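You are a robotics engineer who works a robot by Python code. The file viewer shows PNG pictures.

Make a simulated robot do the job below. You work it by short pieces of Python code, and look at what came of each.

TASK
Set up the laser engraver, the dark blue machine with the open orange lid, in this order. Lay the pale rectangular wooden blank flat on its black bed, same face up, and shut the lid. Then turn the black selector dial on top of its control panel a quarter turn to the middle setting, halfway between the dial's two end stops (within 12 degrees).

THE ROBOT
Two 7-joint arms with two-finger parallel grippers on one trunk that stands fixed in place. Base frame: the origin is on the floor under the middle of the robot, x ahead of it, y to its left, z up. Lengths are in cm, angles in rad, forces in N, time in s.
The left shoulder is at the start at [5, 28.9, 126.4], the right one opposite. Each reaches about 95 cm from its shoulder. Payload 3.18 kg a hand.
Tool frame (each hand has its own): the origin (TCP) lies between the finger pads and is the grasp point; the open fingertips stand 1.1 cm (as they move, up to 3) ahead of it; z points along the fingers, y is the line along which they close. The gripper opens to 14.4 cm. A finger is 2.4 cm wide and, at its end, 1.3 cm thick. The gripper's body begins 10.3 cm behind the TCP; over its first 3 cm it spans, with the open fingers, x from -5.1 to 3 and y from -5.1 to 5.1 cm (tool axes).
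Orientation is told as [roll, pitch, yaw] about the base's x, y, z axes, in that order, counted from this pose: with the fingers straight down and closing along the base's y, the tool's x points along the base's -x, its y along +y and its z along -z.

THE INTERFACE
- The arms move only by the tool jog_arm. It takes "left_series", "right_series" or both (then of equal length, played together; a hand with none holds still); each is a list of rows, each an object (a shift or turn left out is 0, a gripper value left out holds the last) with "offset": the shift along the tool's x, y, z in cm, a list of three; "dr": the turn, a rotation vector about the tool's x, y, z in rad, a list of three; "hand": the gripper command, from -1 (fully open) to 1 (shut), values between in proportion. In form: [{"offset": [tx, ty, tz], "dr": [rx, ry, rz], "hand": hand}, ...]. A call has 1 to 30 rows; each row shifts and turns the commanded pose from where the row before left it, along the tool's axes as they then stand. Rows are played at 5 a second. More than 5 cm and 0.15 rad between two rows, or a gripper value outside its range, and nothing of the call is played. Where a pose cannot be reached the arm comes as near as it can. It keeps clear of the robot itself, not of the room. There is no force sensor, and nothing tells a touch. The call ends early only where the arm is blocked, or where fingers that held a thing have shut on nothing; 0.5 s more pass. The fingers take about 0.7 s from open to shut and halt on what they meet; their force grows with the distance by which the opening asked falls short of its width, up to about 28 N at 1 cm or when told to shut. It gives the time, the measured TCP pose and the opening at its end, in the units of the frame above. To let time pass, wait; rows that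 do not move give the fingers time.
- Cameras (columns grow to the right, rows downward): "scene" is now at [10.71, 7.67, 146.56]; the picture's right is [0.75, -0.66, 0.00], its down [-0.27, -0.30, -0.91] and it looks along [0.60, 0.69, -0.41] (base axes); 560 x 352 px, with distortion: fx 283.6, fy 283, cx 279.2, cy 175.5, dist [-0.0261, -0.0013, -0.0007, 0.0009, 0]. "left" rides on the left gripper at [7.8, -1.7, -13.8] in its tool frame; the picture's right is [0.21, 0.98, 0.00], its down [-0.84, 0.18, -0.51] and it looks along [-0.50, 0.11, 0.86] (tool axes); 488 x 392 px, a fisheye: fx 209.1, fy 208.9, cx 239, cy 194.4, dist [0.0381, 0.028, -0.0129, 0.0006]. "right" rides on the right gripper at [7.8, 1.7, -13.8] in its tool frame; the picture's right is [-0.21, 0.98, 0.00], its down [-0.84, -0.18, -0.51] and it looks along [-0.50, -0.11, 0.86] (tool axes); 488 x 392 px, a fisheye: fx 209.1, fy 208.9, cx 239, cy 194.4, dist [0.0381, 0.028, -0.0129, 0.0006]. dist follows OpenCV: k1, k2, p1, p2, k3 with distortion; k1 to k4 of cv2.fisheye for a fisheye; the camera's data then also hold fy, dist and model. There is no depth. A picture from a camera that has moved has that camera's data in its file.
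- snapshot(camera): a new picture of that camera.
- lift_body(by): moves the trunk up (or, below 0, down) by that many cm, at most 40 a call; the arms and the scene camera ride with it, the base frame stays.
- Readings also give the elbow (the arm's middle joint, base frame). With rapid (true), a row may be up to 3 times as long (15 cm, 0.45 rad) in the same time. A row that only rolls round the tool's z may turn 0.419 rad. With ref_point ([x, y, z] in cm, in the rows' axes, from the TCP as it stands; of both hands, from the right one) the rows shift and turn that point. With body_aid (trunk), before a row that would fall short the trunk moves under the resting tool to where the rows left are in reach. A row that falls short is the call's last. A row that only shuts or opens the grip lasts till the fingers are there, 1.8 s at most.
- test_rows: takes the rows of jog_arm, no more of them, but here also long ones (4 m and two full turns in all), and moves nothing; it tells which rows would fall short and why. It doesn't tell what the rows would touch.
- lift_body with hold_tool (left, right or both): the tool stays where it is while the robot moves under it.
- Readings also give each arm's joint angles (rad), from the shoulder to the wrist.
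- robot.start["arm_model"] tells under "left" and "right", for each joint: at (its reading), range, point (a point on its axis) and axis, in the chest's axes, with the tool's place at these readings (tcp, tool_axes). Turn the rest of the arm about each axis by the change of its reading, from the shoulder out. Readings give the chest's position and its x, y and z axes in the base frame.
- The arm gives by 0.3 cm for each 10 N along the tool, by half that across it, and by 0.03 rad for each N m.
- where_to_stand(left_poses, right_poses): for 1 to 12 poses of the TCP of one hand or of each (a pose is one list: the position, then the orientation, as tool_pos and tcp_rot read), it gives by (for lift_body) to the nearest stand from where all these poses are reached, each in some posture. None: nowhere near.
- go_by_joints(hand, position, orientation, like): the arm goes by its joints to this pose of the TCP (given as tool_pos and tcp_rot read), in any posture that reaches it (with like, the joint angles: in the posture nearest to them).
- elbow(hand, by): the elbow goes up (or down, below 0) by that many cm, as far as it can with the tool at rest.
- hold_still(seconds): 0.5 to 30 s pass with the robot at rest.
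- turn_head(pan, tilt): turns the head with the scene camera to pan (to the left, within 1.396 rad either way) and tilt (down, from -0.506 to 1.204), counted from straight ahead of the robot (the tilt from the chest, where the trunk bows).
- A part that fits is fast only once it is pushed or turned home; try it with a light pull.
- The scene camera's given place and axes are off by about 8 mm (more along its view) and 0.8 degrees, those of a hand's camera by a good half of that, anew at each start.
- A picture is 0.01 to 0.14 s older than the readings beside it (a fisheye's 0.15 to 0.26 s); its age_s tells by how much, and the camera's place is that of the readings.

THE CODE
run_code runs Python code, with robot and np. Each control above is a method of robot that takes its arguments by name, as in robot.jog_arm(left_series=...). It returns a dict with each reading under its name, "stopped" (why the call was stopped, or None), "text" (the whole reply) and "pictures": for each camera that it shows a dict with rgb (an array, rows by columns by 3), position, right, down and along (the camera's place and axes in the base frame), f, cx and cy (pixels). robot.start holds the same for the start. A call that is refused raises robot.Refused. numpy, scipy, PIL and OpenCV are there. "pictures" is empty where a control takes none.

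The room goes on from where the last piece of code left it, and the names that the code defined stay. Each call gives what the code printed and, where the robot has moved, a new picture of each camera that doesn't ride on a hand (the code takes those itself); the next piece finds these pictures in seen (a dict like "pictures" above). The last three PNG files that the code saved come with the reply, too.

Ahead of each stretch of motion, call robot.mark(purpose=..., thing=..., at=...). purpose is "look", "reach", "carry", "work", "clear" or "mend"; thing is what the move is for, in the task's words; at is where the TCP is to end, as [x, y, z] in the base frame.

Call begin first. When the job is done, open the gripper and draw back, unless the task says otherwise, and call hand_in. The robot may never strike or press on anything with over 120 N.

Request:
begin()

```text
The code runs in /workdir/runs/start0.
clock: 0.0
left_tool_pos: [45.13, 28.91, 152.67]
left_tcp_rot: [0.001, -0.001, 0.0]
left_width: 14.4
left_joint angles: [2.841, 0.278, -2.513, 0.944, -1.747, 2.861, 2.189]
left_elbow: [17.99, 37.01, 159.52]
right_tool_pos: [45.24, -28.81, 145.34]
right_tcp_rot: [0.0, 0.0, 0.0]
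right_width: 14.33
right_joint angles: [2.585, 0.59, -1.892, 1.286, -2.117, 2.854, 2.599]
right_elbow: [22.48, -46.58, 152.94]
trunk travel left (down, up): [-34.3, 2.7]
chest position: [3.01, 0.01, 126.31]
chest axes: [[1.0, 0.0, 0.0006], [0.0, 1.0, 0.0], [-0.0006, 0.0, 1.0]]
head pan, tilt: [0.85, 0.417]
at 0 s; pictures: scene
```

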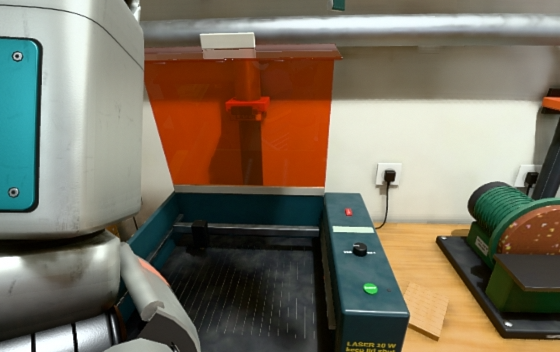

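```python
import json, os
from PIL import Image
print(os.getcwd())
print(robot.start.keys())
print(robot.start['text'])
print(robot.start['arm_model'])
def save(p,name,s=2):
    im=Image.fromarray(p['rgb']); im=im.resize((im.width*s,im.height*s),Image.LANCZOS); im.save(name)
P={}
for c in ['scene','left','right']:
    r=robot.snapshot(camera=c)
    p=r['pictures'][c]; P[c+'0']=p
    print({k:v for k,v in p.items() if k!='rgb'})
    save(p,c+'0.png',3 if c=='scene' else 2)
```

```text
/workdir/runs/start0
dict_keys(['stopped', 'text', 'clock', 'left_tool_pos', 'left_tcp_rot', 'left_width', 'left_joint angles', 'left_elbow', 'right_tool_pos', 'right_tcp_rot', 'right_width', 'right_joint angles', 'right_elbow', 'trunk travel left (down, up)', 'chest position', 'chest axes', 'head pan, tilt', 'pictures', 'arm_model'])
clock: 0.0
left_tool_pos: [45.13, 28.91, 152.67]
left_tcp_rot: [0.001, -0.001, 0.0]
left_width: 14.4
left_joint angles: [2.841, 0.278, -2.513, 0.944, -1.747, 2.861, 2.189]
left_elbow: [17.99, 37.01, 159.52]
right_tool_pos: [45.24, -28.81, 145.34]
right_tcp_rot: [0.0, 0.0, 0.0]
right_width: 14.33
right_joint angles: [2.585, 0.59, -1.892, 1.286, -2.117, 2.854, 2.599]
right_elbow: [22.48, -46.58, 152.94]
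trunk travel left (down, up): [-34.3, 2.7]
chest position: [3.01, 0.01, 126.31]
chest axes: [[1.0, 0.0, 0.0006], [0.0, 1.0, 0.0], [-0.0006, 0.0, 1.0]]
head pan, tilt: [0.85, 0.417]
{'left': {'at': [2.84122, 0.27821, -2.51345, 0.94352, -1.74725, 2.8599, 2.18934], 'range': [[-1.15192, 2.96706], [-0.40143, 2.56563], [-2.56563, 2.56563], [0.03491, 2.51327], [-2.86234, 2.86234], [-2.86234, 2.86234], [-3.00197, 3.00197]], 'point': [[2.0, 21.56, 0.0], [2.0, 28.86, 0.0], [5.11, 31.86, 10.03], [14.92, 37.09, 33.17], [23.08, 35.63, 40.7], [42.07, 28.86, 51.45], [42.07, 28.86, 45.95]], 'axis': [[0.0, -1.0, 0.0], [-0.9552, 0.0, 0.2959], [-0.2845, -0.2746, -0.9185], [0.4956, 0.778, -0.3861], [-0.8314, 0.2963, -0.4701], [-0.7055, 0.5022, 0.5001], [0.0, 0.0002, 1.0]], 'slides': [False, False, False, False, False, False, False], 'tcp': [42.07, 28.86, 26.35], 'tool_axes': [[-1.0, 0.0, 0.0], [0.0, 1.0, -0.0002], [0.0, -0.0002, -1.0]]}, 'right': {'at': [2.58466, 0.59044, -1.89141, 1.28578, -2.11691, 2.85431, 2.59932], 'range': [[-1.15192, 2.96706], [-0.40143, 2.56563], [-2.56563, 2.56563], [0.03491, 2.51327], [-2.86234, 2.86234], [-2.86234, 2.86234], [-3.00197, 3.00197]], 'point': [[2.0, -21.56, 0.0], [2.0, -28.86, 0.0], [6.8, -34.94, 7.7], [19.69, -46.66, 26.55], [27.5, -42.57, 33.46], [42.31, -28.87, 44.17], [42.31, -28.87, 38.67]], 'axis': [[0.0, -1.0, 0.0], [0.8489, 0.0, -0.5286], [0.4391, -0.5568, 0.7051], [-0.7129, 0.2618, 0.6506], [0.6482, 0.6, 0.4689], [0.4469, 0.7417, -0.5002], [-0.0002, 0.0001, -1.0]], 'slides': [False, False, False, False, False, False, False], 'tcp': [42.31, -28.86, 19.07], 'tool_axes': [[-1.0, 0.0, 0.0002], [0.0, 1.0, 0.0001], [-0.0002, 0.0001, -1.0]]}}
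{'position': array([ 10.71,   7.67, 146.56]), 'right': array([ 0.7516, -0.6596,  0.    ]), 'down': array([-0.2676, -0.305 , -0.914 ]), 'along': array([ 0.6028,  0.687 , -0.4058]), 'f': 283.6, 'cx': 279.2, 'cy': 175.5, 'fy': 283.0, 'dist': array([-0.0261, -0.0013, -0.0007,  0.0009,  0.    ]), 'model': 'radial', 'age_s': 0.035}
{'position': array([ 37.32,  27.11, 166.68]), 'right': array([-2.069e-01,  9.784e-01, -8.000e-04]), 'down': array([0.8428, 0.1787, 0.5077]), 'along': array([ 0.4969,  0.1044, -0.8615]), 'f': 209.1, 'cx': 239.0, 'cy': 194.4, 'fy': 208.9, 'dist': array([ 0.0381,  0.028 , -0.0129,  0.0006]), 'model': 'fisheye', 'age_s': 0.178}
{'position': array([ 37.42, -27.09, 159.22]), 'right': array([2.077e-01, 9.782e-01, 2.000e-04]), 'down': array([ 0.8428, -0.1791,  0.5075]), 'along': array([ 0.4965, -0.1053, -0.8616]), 'f': 209.1, 'cx': 239.0, 'cy': 194.4, 'fy': 208.9, 'dist': array([ 0.0381,  0.028 , -0.0129,  0.0006]), 'model': 'fisheye', 'age_s': 0.223}
at 0 s; pictures: scene0.png, left0.png, right0.png
```

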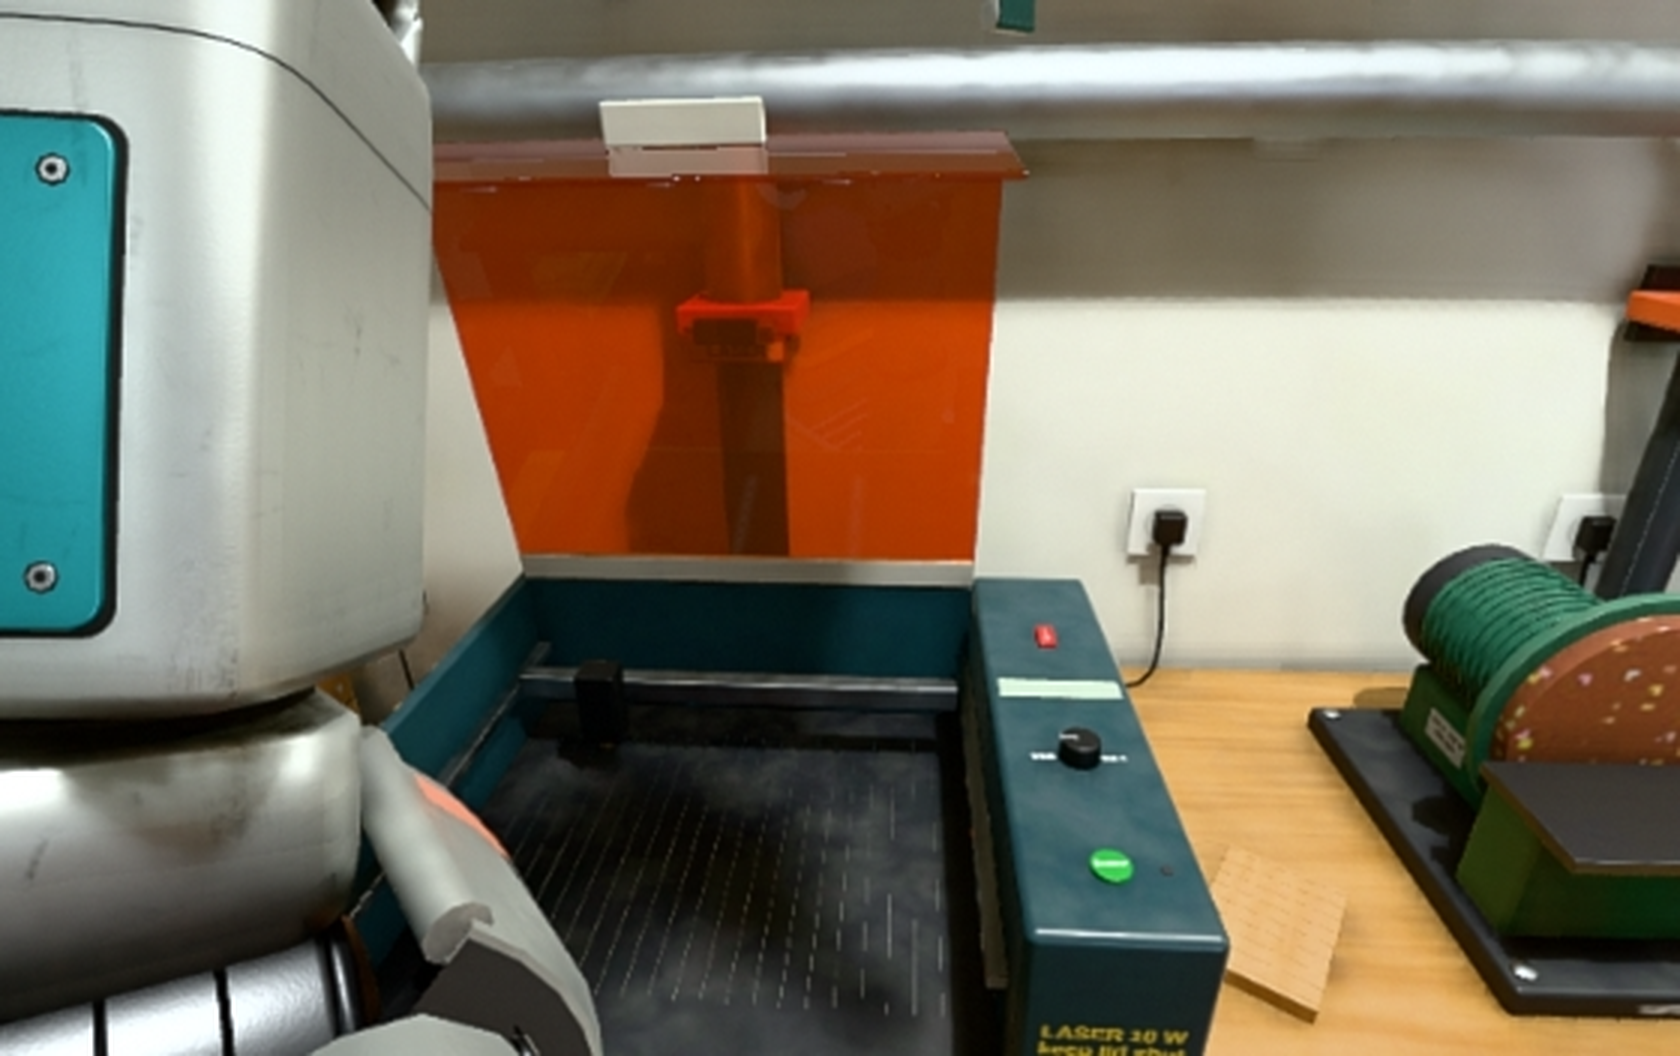

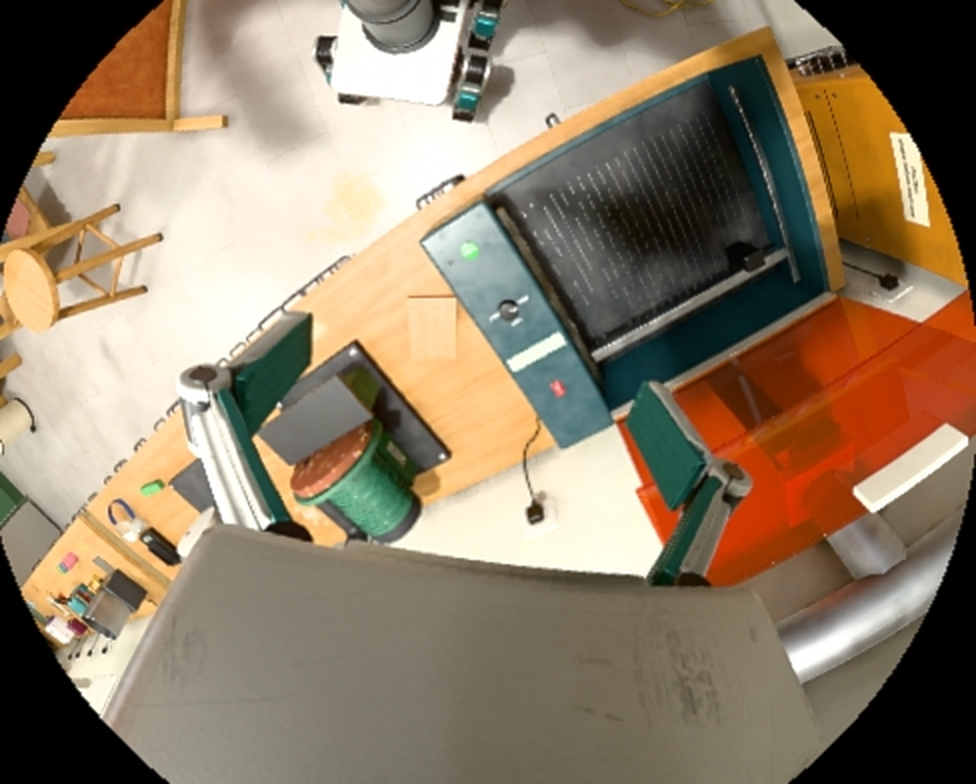

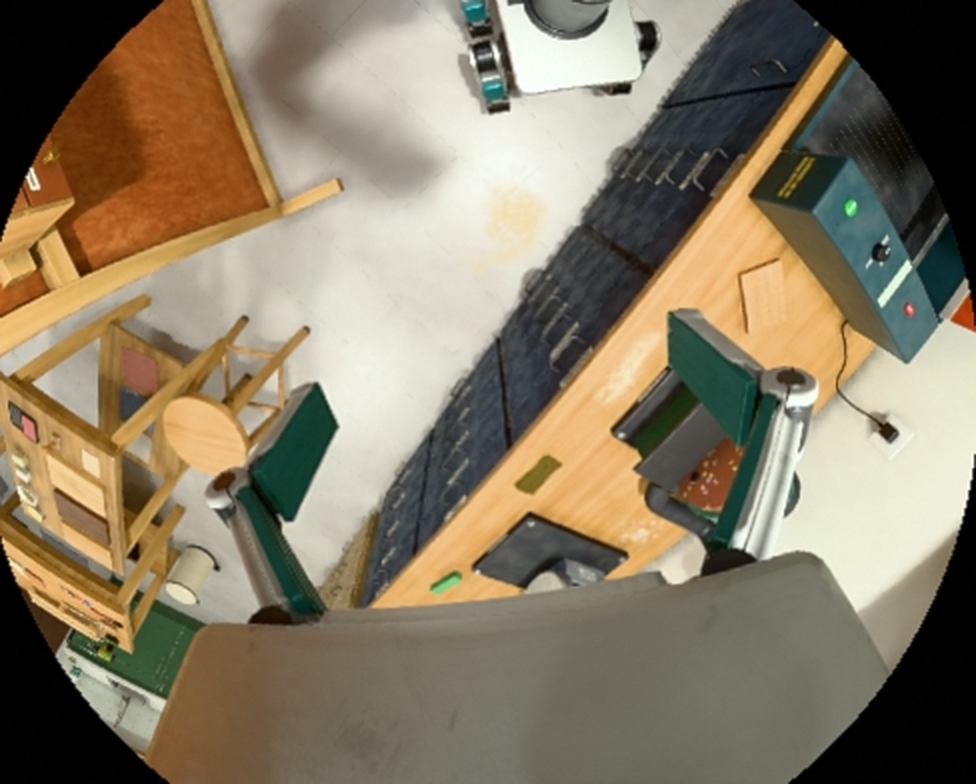

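```python
import cv2
from scipy.spatial.transform import Rotation as Rot
from PIL import ImageDraw
np.set_printoptions(precision=3,suppress=True)
def Kof(p): return np.array([[p['f'],0,p['cx']],[0,p.get('fy',p['f']),p['cy']],[0,0,1.]])
def Rof(p): return np.array([p['right'],p['down'],p['along']]).T
def ray(p,uv):
    a=np.array(uv,float).reshape(1,1,2)
    if p['model']=='fisheye': n=cv2.fisheye.undistortPoints(a,Kof(p),np.array(p['dist'],float).reshape(4,1))
    else: n=cv2.undistortPoints(a,Kof(p),np.array(p['dist'],float))
    d=Rof(p)@np.array([n[0,0,0],n[0,0,1],1]); return np.array(p['position'],float),d/np.linalg.norm(d)
def proj(p,X):
    X=np.atleast_2d(np.array(X,float)); c=(X-p['position'])@Rof(p)
    if p['model']=='fisheye':
        r=np.hypot(c[:,0],c[:,1]); th=np.arctan2(r,c[:,2]); k=p['dist']
        td=th*(1+k[0]*th**2+k[1]*th**4+k[2]*th**6+k[3]*th**8)
        u=np.c_[p['f']*td*c[:,0]/r+p['cx'],p['fy']*td*c[:,1]/r+p['cy']]
    else:
        u=cv2.projectPoints(c,np.zeros(3),np.zeros(3),Kof(p),np.array(p['dist'],float))[0][:,0]
    return u
def onz(p,uv,z):
    o,d=ray(p,uv); return o+d*(z-o[2])/d[2]
def tri(*obs):
    A=np.zeros((3,3));b=np.zeros(3);rs=[ray(p,uv) for p,uv in obs]
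    for o,d in rs:
        M=np.eye(3)-np.outer(d,d);A+=M;b+=M@o
    X=np.linalg.solve(A,b)
    return X,np.array([np.linalg.norm(np.cross(X-o,d)) for o,d in rs])
def crop(p,box,name,s=8,pts=None,grid=10,gamma=1.0):
    x0,y0,x1,y1=box
    a=p['rgb']
    if gamma!=1: a=(255*(a/255.)**gamma).astype(np.uint8)
    im=Image.fromarray(a).crop(box).resize(((x1-x0)*s,(y1-y0)*s),Image.BICUBIC)
    d=ImageDraw.Draw(im)
    for x in range((x0//grid+1)*grid,x1,grid):
        X=(x-x0+.5)*s; d.line([X,0,X,8],fill='yellow'); d.text((X+2,8),str(x),fill='yellow')
        for y in range((y0//grid+1)*grid,y1,grid):
            Y=(y-y0+.5)*s; d.ellipse([X-1,Y-1,X+1,Y+1],fill='cyan')
    for y in range((y0//grid+1)*grid,y1,grid):
        Y=(y-y0+.5)*s; d.line([0,Y,8,Y],fill='yellow'); d.text((10,Y-5),str(y),fill='yellow')
    if pts is not None:
        for u,v in pts:
            X=(u-x0+.5)*s;Y=(v-y0+.5)*s; d.ellipse([X-2,Y-2,X+2,Y+2],fill='magenta')
    im.save(name)
crop(P['scene0'],(310,180,470,352),'a.png',6)
crop(P['left0'],(190,85,320,235),'b.png',7)
crop(P['right0'],(355,60,488,195),'c.png',7)
```

```text
at 0 s; pictures: a.png, b.png, c.png
```

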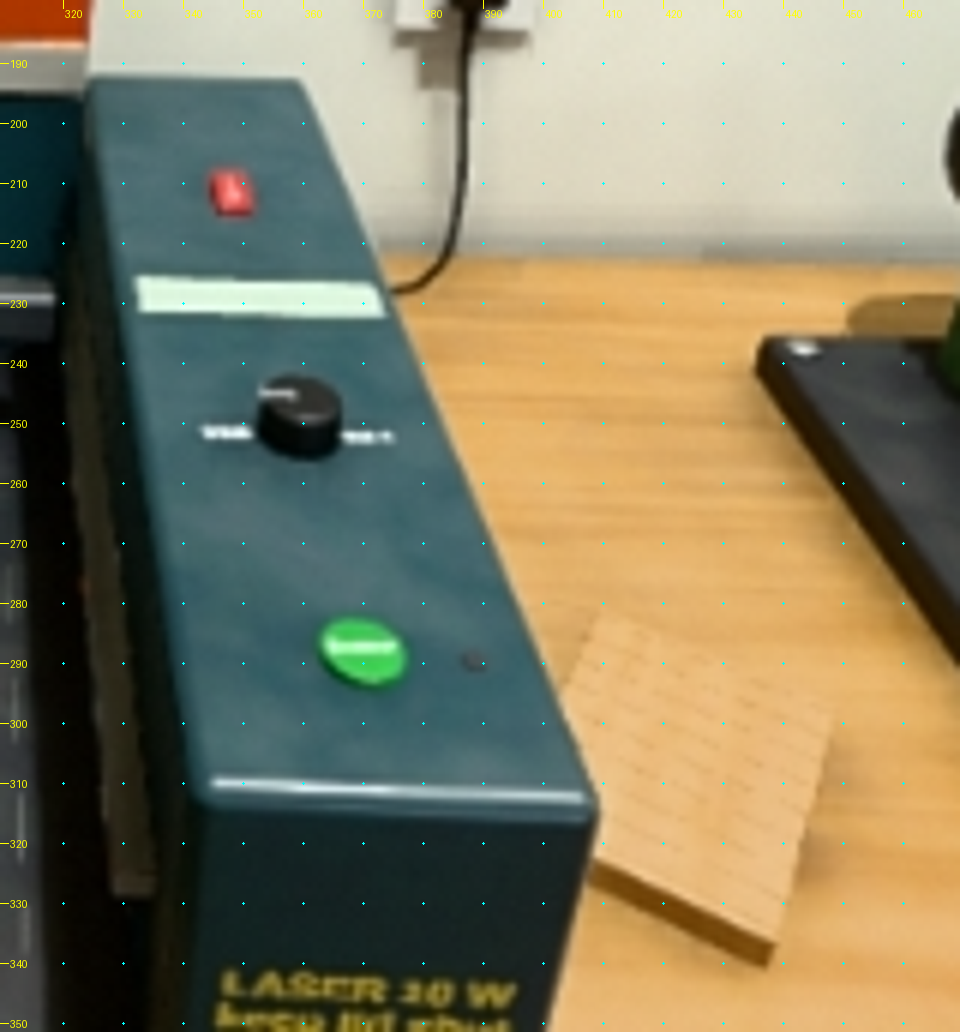

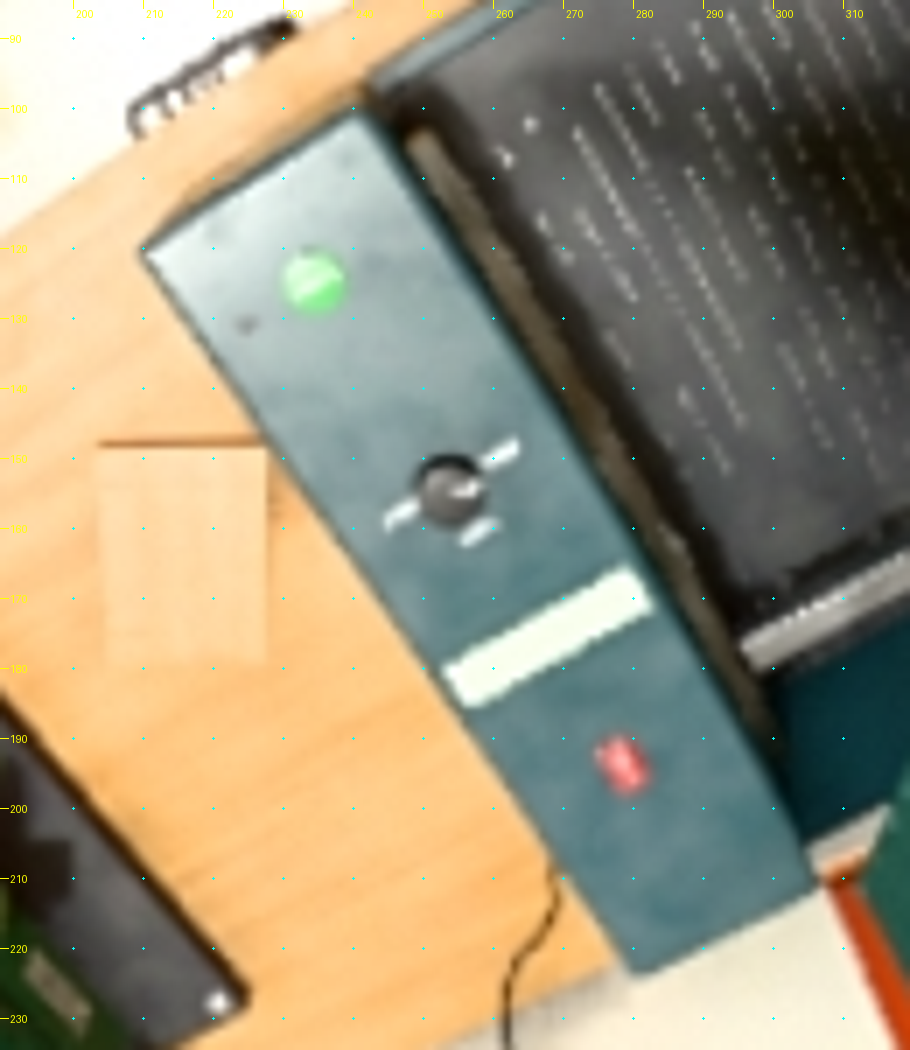

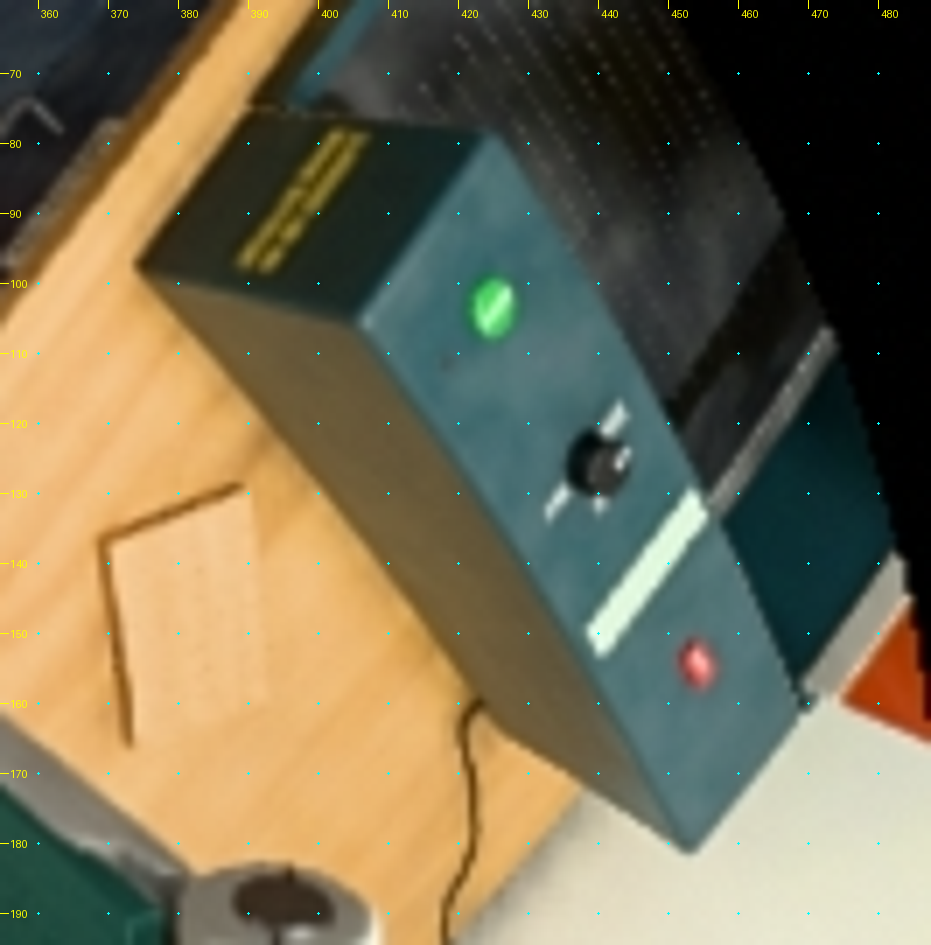

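```python
S,L,R_=P['scene0'],P['left0'],P['right0']
obs={
'green':[(S,(370,287.6)),(L,(234.4,125)),(R_,(425.2,103.5))],
'red':[(S,(348.2,211)),(L,(278.4,193.8)),(R_,(454.3,154.4))],
'dialtop':[(S,(359.7,245.6)),(L,(254,155.4)),(R_,(441.5,126.2))],
'pFR':[(S,(408.8,313)),(L,(209.6,120.6)),(R_,(405.8,105.5))],
'pFL':[(S,(342,310.5)),(L,(241.3,100)),(R_,(424.5,78))],
'pBR':[(S,(359.6,192.8)),(L,(280.3,224.3)),(R_,(453,181.8))],
'pBL':[(S,(324,192.6)),(L,(306.7,211.2)),(R_,(470,160.5))],
'blank_nr':[(S,(438.5,336.3)),(L,(203.6,148.5)),(R_,(370,137.3))],
'blank_fr':[(S,(448.7,297)),(L,(204.6,179.6)),(R_,(374,166.5))],
'blank_fl':[(S,(409.5,281.3)),(L,(227.2,179.3)),(R_,(393,159.5))],
'blank_nl':[(L,(227.7,148.3)),(R_,(390,129.4))],
}
X={}
for k,o in obs.items():
    X[k],e=tri(*o); print(k,X[k],e, tri(*o[-2:])[0])
crop(S,(130,20,360,210),'a.png',5)
crop(L,(235,5,435,205),'b.png',5,gamma=0.7)
crop(L,(300,135,488,300),'c.png',6)
```

```text
green [ 49.082  27.397 106.54 ] [1.326 1.068 0.891] [ 49.029  28.32  106.302]
red [ 67.874  46.122 107.312] [1.324 1.044 0.91 ] [ 67.859  46.994 107.302]
dialtop [ 56.448  34.865 108.04 ] [1.295 1.069 0.939] [ 56.416  35.798 107.81 ]
pFR [ 49.459  20.006 105.838] [1.302 1.083 0.752] [ 49.449  20.964 105.259]
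pFL [ 41.638  27.905 105.549] [1.137 1.063 1.012] [ 41.493  28.76  105.133]
pBR [ 80.531  51.031 106.645] [1.352 1.052 0.85 ] [ 80.584  51.92  106.655]
pBL [ 72.178  58.359 107.163] [1.633 1.359 1.228] [ 71.989  59.02  107.7  ]
blank_nr [64.016 17.513 89.548] [1.699 1.351 0.776] [64.294 18.706 88.498]
blank_fr [76.654 20.012 90.182] [1.518 1.293 0.946] [77.013 21.063 89.418]
blank_fl [74.683 29.206 90.274] [1.507 1.151 0.854] [74.871 30.206 89.948]
blank_nl [62.102 27.969 88.927] [0.649 0.649] [62.102 27.969 88.927]
at 0 s; pictures: a.png, b.png, c.png
```

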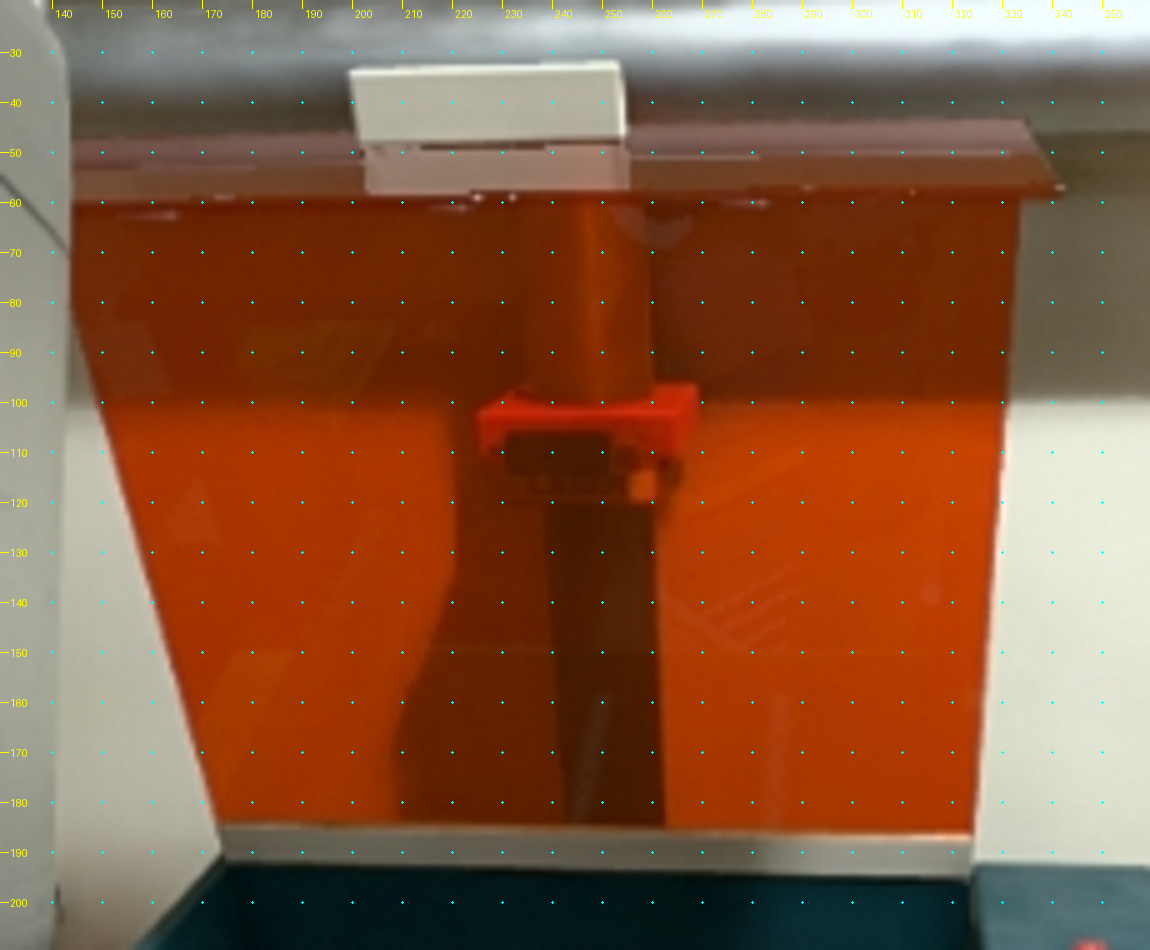

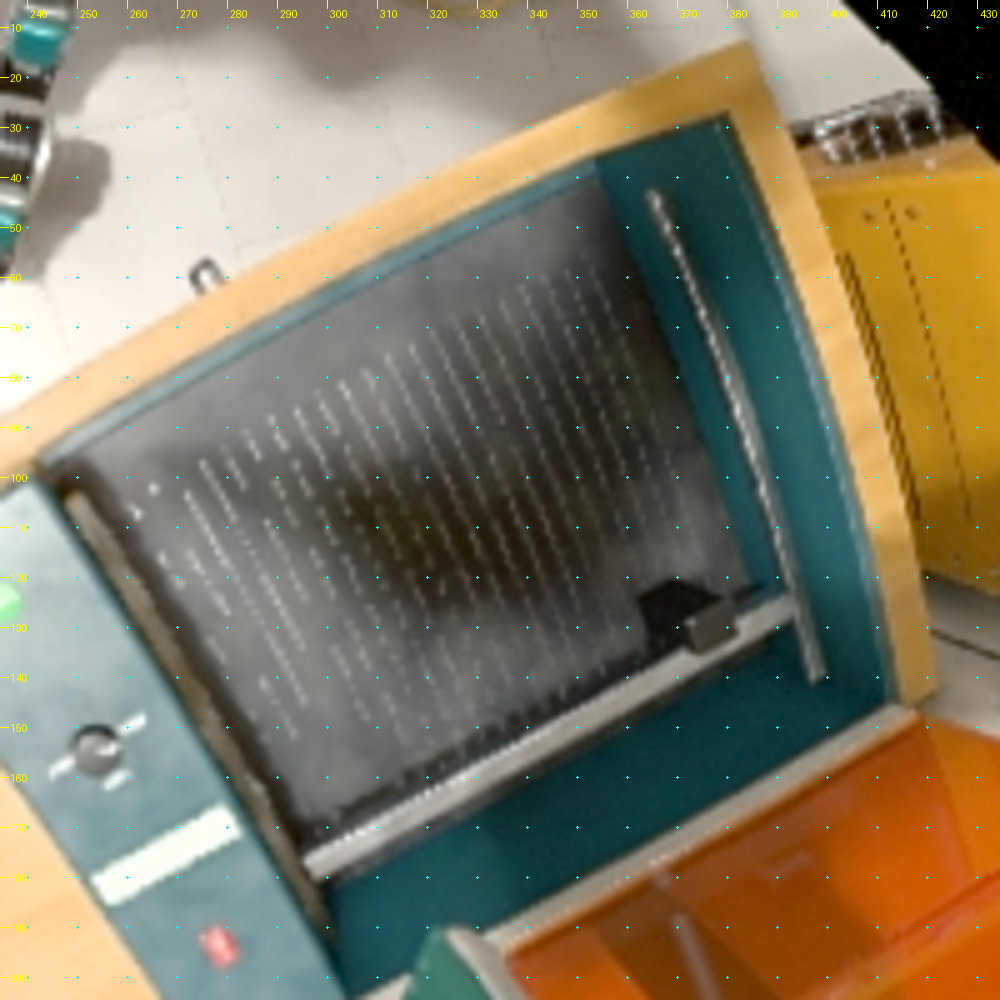

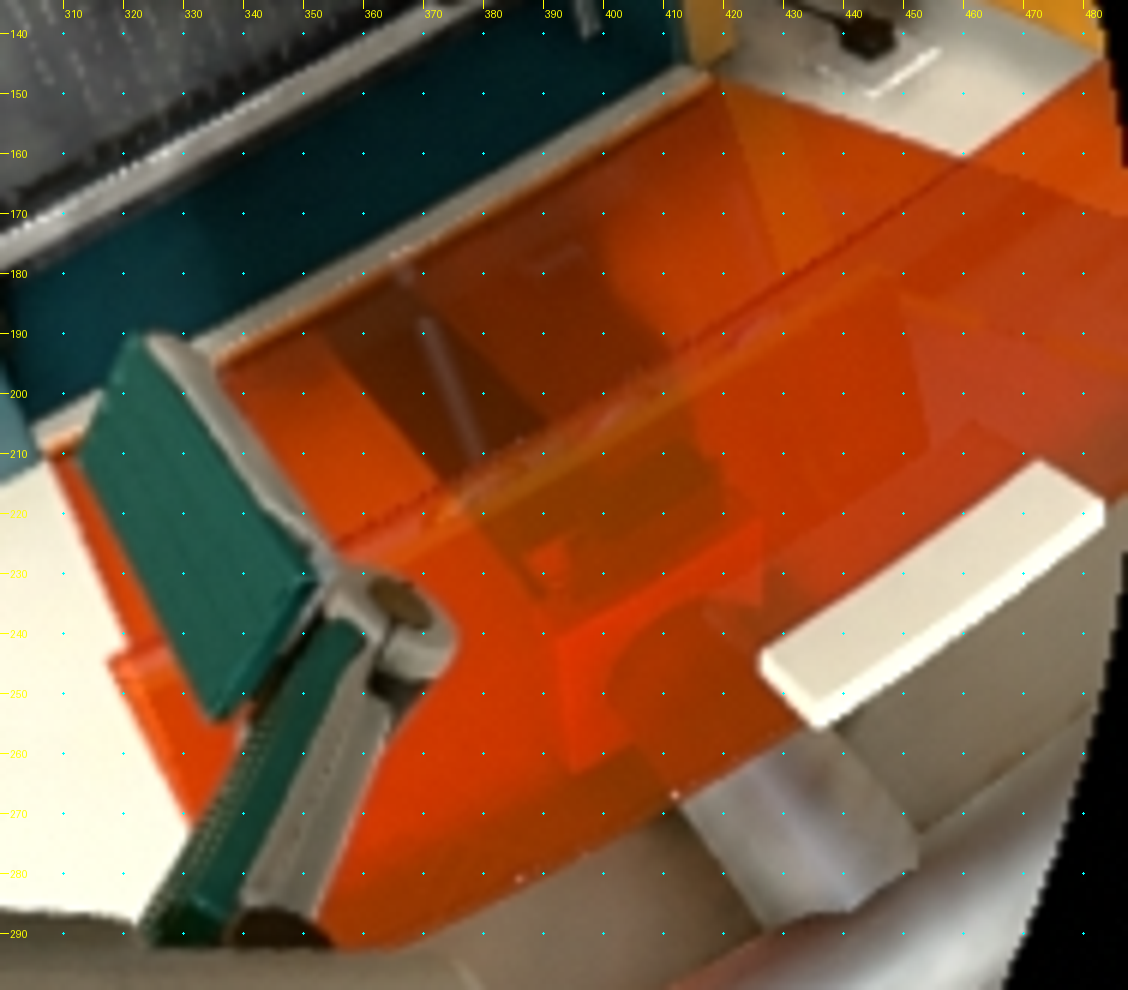

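```python
from scipy.optimize import least_squares
for k in P: P[k]['cam']=k[:-1]
def corr(p,m):
    q=dict(p); R0=Rof(p); U,_,Vt=np.linalg.svd(R0); R0=U@Vt
    Rn=R0@Rot.from_rotvec(m[:3]).as_matrix()
    q['position']=np.array(p['position'])+R0@m[3:6]; q['right'],q['down'],q['along']=Rn.T; return q
# machine frame: origin = front right corner of the panel; u to the back, v to the left, z absolute
G=dict(ox=49.5,oy=20.,yaw=0.785,zt=88.5,zp=106.3,D=43.5,W=11.,du=15.4,dv=5.5,dz=108.,
       bx=69.3,by=23.5,byaw=0.19,bl=13.,bw=9.5,bt=1.2)
def M(g,u,v,z):
    c,s=np.cos(g['yaw']),np.sin(g['yaw']); return np.array([g['ox']+u*c-v*s,g['oy']+u*s+v*c,z])
def toM(g,X):
    c,s=np.cos(g['yaw']),np.sin(g['yaw']); d=np.array(X)-[g['ox'],g['oy'],0]; return np.array([d[0]*c+d[1]*s,-d[0]*s+d[1]*c,d[2]])
def B(g,a,b,top=1):
    c,s=np.cos(g['byaw']),np.sin(g['byaw']); u=a*g['bl']/2; v=b*g['bw']/2
    return np.array([g['bx']+u*c-v*s,g['by']+u*s+v*c,g['zt']+top*g['bt']])
model={'pFR':lambda g:M(g,0,0,g['zp']),'pFL':lambda g:M(g,0,g['W'],g['zp']),'pBR':lambda g:M(g,g['D'],0,g['zp']),'pBL':lambda g:M(g,g['D'],g['W'],g['zp']),
 'pFRb':lambda g:M(g,0,0,g['zt']),'dialtop':lambda g:M(g,g['du'],g['dv'],g['dz']),
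 'blank_nr':lambda g:B(g,-1,-1),'blank_nl':lambda g:B(g,-1,1),'blank_fr':lambda g:B(g,1,-1),'blank_fl':lambda g:B(g,1,1),'blank_nrb':lambda g:B(g,-1,-1,0),'blank_nlb':lambda g:B(g,-1,1,0)}
obs['pFRb']=[(R_,(373.7,97.3))]
obs['blank_nrb']=[(S,(437.2,340.8)),(R_,(368.3,136.2))]
obs['h_tr']=[(S,(253,32.8)),(L,(435.5,253))]
obs['h_tl']=[(S,(199.4,34.2)),(L,(483.5,218))]
obs['h_br']=[(S,(254,47)),(L,(426,243.5))]
obs['h_bl']=[(S,(201.2,48.2)),(L,(472.5,211))]
obs['skirt_r']=[(S,(342,58)),(L,(317.5,244.5))]
obs['hinge_l']=[(S,(173.2,184.5)),(L,(418,147))]
obs['hinge_r']=[(S,(324,186.8)),(L,(307,209))]
obs['screw']=[(S,(443.3,237.4)),(L,(220.8,227.6))]
obs['led']=[(S,(388.5,289.5)),(L,(224.8,131)),(R_,(418.2,111.2))]
obs['plug']=[(S,(389.5,175)),(L,(267,256.3)),(R_,(444.2,215.8))]
cams=['scene','left','right']
def bundle(obs,G,verbose=True,sig={}):
    gk=list(G); free=[k for k in obs if k not in model]
    x0=np.r_[np.zeros(18),[G[k] for k in gk],np.concatenate([tri(*obs[k])[0] for k in free])]
    pri=np.r_[[.009]*3,.5,.5,.8,[.005]*3,.3,.3,.45,[.005]*3,.3,.3,.45]
    def unpack(x):
        ms={c:x[6*i:6*i+6] for i,c in enumerate(cams)}; g=dict(zip(gk,x[18:18+len(gk)]))
        F=dict(zip(free,x[18+len(gk):].reshape(-1,3))); return ms,g,F
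    def res(x,show=False):
        ms,g,F=unpack(x); r=[x[:18]/pri]; cache={}
        for k,o in obs.items():
            Xk=model[k](g) if k in model else F[k]; es=[]
            for p,uv in o:
                if id(p) not in cache: cache[id(p)]=corr(p,ms[p['cam']])
                e=proj(cache[id(p)],Xk)[0]-uv; r.append(e/sig.get(k,0.5)); es.append(np.round(e,1).tolist())
            if show: print(k,Xk.round(2),'M',toM(g,Xk).round(2),es)
        return np.concatenate(r)
    s=least_squares(res,x0,loss='soft_l1',f_scale=2,x_scale='jac')
    ms,g,F=unpack(s.x); sd=np.sqrt(np.diag(np.linalg.pinv(s.jac.T@s.jac)))
    if verbose:
        res(s.x,True); print(ms); print({k:(round(g[k],3),round(sd[18+i],3)) for i,k in enumerate(gk)})
    return ms,g,F
ms,g,F=bundle(obs,G)
```

```text
green [ 49.38  27.95 105.63] M [  5.04   5.56 105.63] [[-0.0, -0.2], [-0.0, -0.0], [-0.4, -0.2]]
red [ 68.78  47.35 105.93] M [ 32.48   5.56 105.93] [[0.2, 0.1], [0.2, 0.1], [0.1, -0.2]]
dialtop [ 56.93  35.63 107.02] M [ 15.81   5.65 107.02] [[-0.0, 0.1], [-0.0, -0.0], [0.1, 0.1]]
pFR [ 49.74  20.46 105.03] M [  0.     0.   105.03] [[-0.1, 0.3], [-0.3, 0.3], [0.2, -0.2]]
pFL [ 41.76  28.44 105.03] M [  0.    11.29 105.03] [[0.2, 0.1], [0.3, -0.2], [0.8, 0.3]]
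pBR [ 81.86  52.56 105.03] M [ 45.41  -0.   105.03] [[0.2, 0.2], [0.2, -0.1], [0.3, -0.4]]
pBL [ 73.87  60.55 105.03] M [ 45.41  11.29 105.03] [[-0.1, -0.3], [0.4, -0.3], [-1.0, 0.8]]
blank_nr [64.56 17.95 88.28] M [  8.71 -12.25  88.28] [[-0.1, -0.1], [-0.8, 0.0], [0.1, -0.2]]
blank_fr [77.85 20.77 88.28] M [ 20.09 -19.65  88.28] [[0.2, 0.3], [0.4, -0.3], [0.2, 0.5]]
blank_fl [75.84 30.26 88.28] M [ 25.39 -11.51  88.28] [[0.1, -0.1], [0.7, 0.1], [-0.1, -0.2]]
blank_nl [62.55 27.45 88.28] M [14.   -4.11 88.28] [[-0.4, 0.0], [-0.0, 0.0]]
pFRb [49.74 20.46 86.84] M [ 0.    0.   86.84] [[-0.2, 0.1]]
blank_nrb [64.56 17.95 86.84] M [  8.71 -12.25  86.84] [[-0.2, -0.3], [-0.2, -0.1]]
h_tr [ 50.49  62.79 150.26] M [ 30.46  29.4  150.26] [[0.1, 0.1], [0.1, -0.0]]
h_tl [ 42.1   70.95 150.28] M [ 30.3   41.12 150.28] [[-0.1, -0.1], [-0.1, 0.0]]
h_br [ 50.8   63.07 147.48] M [ 30.87  29.39 147.48] [[0.1, 0.0], [0.1, -0.0]]
h_bl [ 42.43  71.39 147.47] M [ 30.84  41.19 147.47] [[0.1, 0.0], [0.1, -0.0]]
skirt_r [ 55.39  42.79 145.23] M [ 19.79  11.8  145.23] [[-0.2, -0.0], [-0.2, 0.1]]
hinge_l [ 37.72  91.81 108.49] M [ 41.95  58.96 108.49] [[-0.2, -0.1], [-0.3, 0.1]]
hinge_r [ 70.88  58.14 108.82] M [ 41.59  11.7  108.82] [[0.0, 0.0], [0.0, -0.0]]
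screw [100.71  31.52  90.03] M [ 43.87 -28.21  90.03] [[-0.1, 0.0], [-0.2, 0.1]]
led [ 51.82  25.52 105.27] M [  5.05   2.11 105.27] [[-0.1, -0.0], [-0.1, -0.0], [-0.1, 0.1]]
plug [ 98.42  52.01 106.54] M [ 56.73 -12.1  106.54] [[-0.1, 0.0], [-0.1, 0.0], [0.0, 0.0]]
{'scene': array([ 0.007, -0.013,  0.01 , -0.43 ,  0.031,  0.681]), 'left': array([ 0.004, -0.   , -0.007, -0.11 , -0.152, -0.337]), 'right': array([-0.002, -0.009,  0.008,  0.044,  0.203,  0.267])}
{'ox': (np.float64(49.743), np.float64(0.394)), 'oy': (np.float64(20.457), np.float64(0.356)), 'yaw': (np.float64(0.785), np.float64(0.005)), 'zt': (np.float64(86.844), np.float64(0.902)), 'zp': (np.float64(105.028), np.float64(0.665)), 'D': (np.float64(45.41), np.float64(0.51)), 'W': (np.float64(11.292), np.float64(0.144)), 'du': (np.float64(15.809), np.float64(0.24)), 'dv': (np.float64(5.646), np.float64(0.117)), 'dz': (np.float64(107.021), np.float64(0.659)), 'bx': (np.float64(70.198), np.float64(0.582)), 'by': (np.float64(24.109), np.float64(0.438)), 'byaw': (np.float64(0.208), np.float64(0.008)), 'bl': (np.float64(13.582), np.float64(0.202)), 'bw': (np.float64(9.709), np.float64(0.156)), 'bt': (np.float64(1.434), np.float64(0.177))}
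at 0 s; pictures: none, as the robot has not moved
```

```python
G=g
AM=robot.start['arm_model']['left']
q_at=np.array(AM['at']); QR=np.array(AM['range']); JP=np.array(AM['point']); JA=np.array(AM['axis']); JA/=np.linalg.norm(JA,axis=1)[:,None]
st=dict(robot.start)
def rod(a,t):
    K=np.array([[0,-a[2],a[1]],[a[2],0,-a[0]],[-a[1],a[0],0]]); return np.eye(3)+np.sin(t)*K+(1-np.cos(t))*K@K
def fk(q,dz=0):
    Rm=np.eye(3); t=np.zeros(3); pts=[]
    for i in range(7):
        pts.append(Rm@JP[i]+t)
        Ri=rod(JA[i],q[i]-q_at[i]); t=Rm@(JP[i]-Ri@JP[i])+t; Rm=Rm@Ri
    C=np.array(st['chest axes']).T; c=np.array(st['chest position'])+[0,0,dz]
    return C@(Rm@np.array(AM['tcp'])+t)+c, C@Rm@np.array(AM['tool_axes']).T, np.array(pts)@C.T+c
R0=np.diag([-1.,1,-1])
def Rrpy(rpy): return Rot.from_euler('xyz',rpy).as_matrix()@R0
def rpyR(Rm): return Rot.from_matrix(Rm@R0.T).as_euler('xyz')
def cur(): return np.array(st['left_tool_pos'],float),Rrpy(st['left_tcp_rot'])
def rows_from(poses,start=None):
    p,Rm=start if start is not None else cur(); rows=[]
    for w in poses:
        row={'offset':(Rm.T@(np.array(w[0])-p)).tolist(),'dr':Rot.from_matrix(Rm.T@w[1]).as_rotvec().tolist()}
        if len(w)>2 and w[2] is not None: row['hand']=float(w[2])
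        rows.append(row); p,Rm=np.array(w[0]),w[1]
    return rows
def slerp(Ra,Rb,s): return Ra@Rot.from_rotvec(s*Rot.from_matrix(Ra.T@Rb).as_rotvec()).as_matrix()
def ease(s): return 0.5*s+0.5*(3*s*s-2*s**3)
def line(pa,Ra,pb,Rb,n,ha=None,hb=None):
    out=[]
    for i in range(1,n+1):
        s=ease(i/n); out.append((np.array(pa)+(np.array(pb)-pa)*s,slerp(Ra,Rb,s),None if hb is None else ha+(hb-ha)*s))
    return out
def hand_for(w): return float(np.clip(1-2*w/14.4,-1,1))
def upd(r):
    for k,v in r.items():
        if k!='pictures': st[k]=v
def go(poses,**kw):
    r=robot.jog_arm(left_series=rows_from(poses),**kw); upd(r)
    print('stopped',r['stopped'],'t',r['clock'],'pos',r['left_tool_pos'],'rot',r['left_tcp_rot'],'w',r['left_width'],'\n q',r['left_joint angles'],'elbow',r['left_elbow'],'chest',r['chest position'],'\n aim',np.round(poses[-1][0],2),rpyR(poses[-1][1]))
    return r
def snap(c,name):
    r=robot.snapshot(camera=c); p=r['pictures'][c]; p['cam']=c; p['tcp']=cur(); p['w']=st['left_width']; P[name]=p; return p
print(fk(np.array(st['left_joint angles'])))
p0,Rc=cur()
Rg=Rrpy([0,0,G['byaw']])
path=line(p0,Rc,[69,23.8,112],Rg,14)+line([69,23.8,112],Rg,[70.2,24.1,89.5],Rg,8)
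print(robot.test_rows(left_series=rows_from(path))['text'])
print(robot.where_to_stand(left_poses=[[70.2,24.1,89.5,0,0,0.208]])['text'])
```

```text
(array([ 45.047,  28.821, 152.669]), array([[-1.   ,  0.001, -0.   ],
       [ 0.001,  1.   , -0.001],
       [ 0.   , -0.001, -1.   ]]), array([[  5.01 ,  21.57 , 126.311],
       [  5.01 ,  28.87 , 126.311],
       [  8.116,  31.868, 136.343],
       [ 17.917,  37.091, 159.488],
       [ 26.075,  35.624, 167.019],
       [ 45.059,  28.838, 177.769],
       [ 45.057,  28.834, 172.269]]))
left hand would fall short: row 18, 19, 21 (row 18: joint 5, 7 at its end (1 is at the shoulder); short by 1.3 cm and 0.017 rad; another posture of the arm reaches the last pose; with body_aid the robot looks for a place from which the rows are in reach)
by: -30.0
at 0 s; pictures: scene
```

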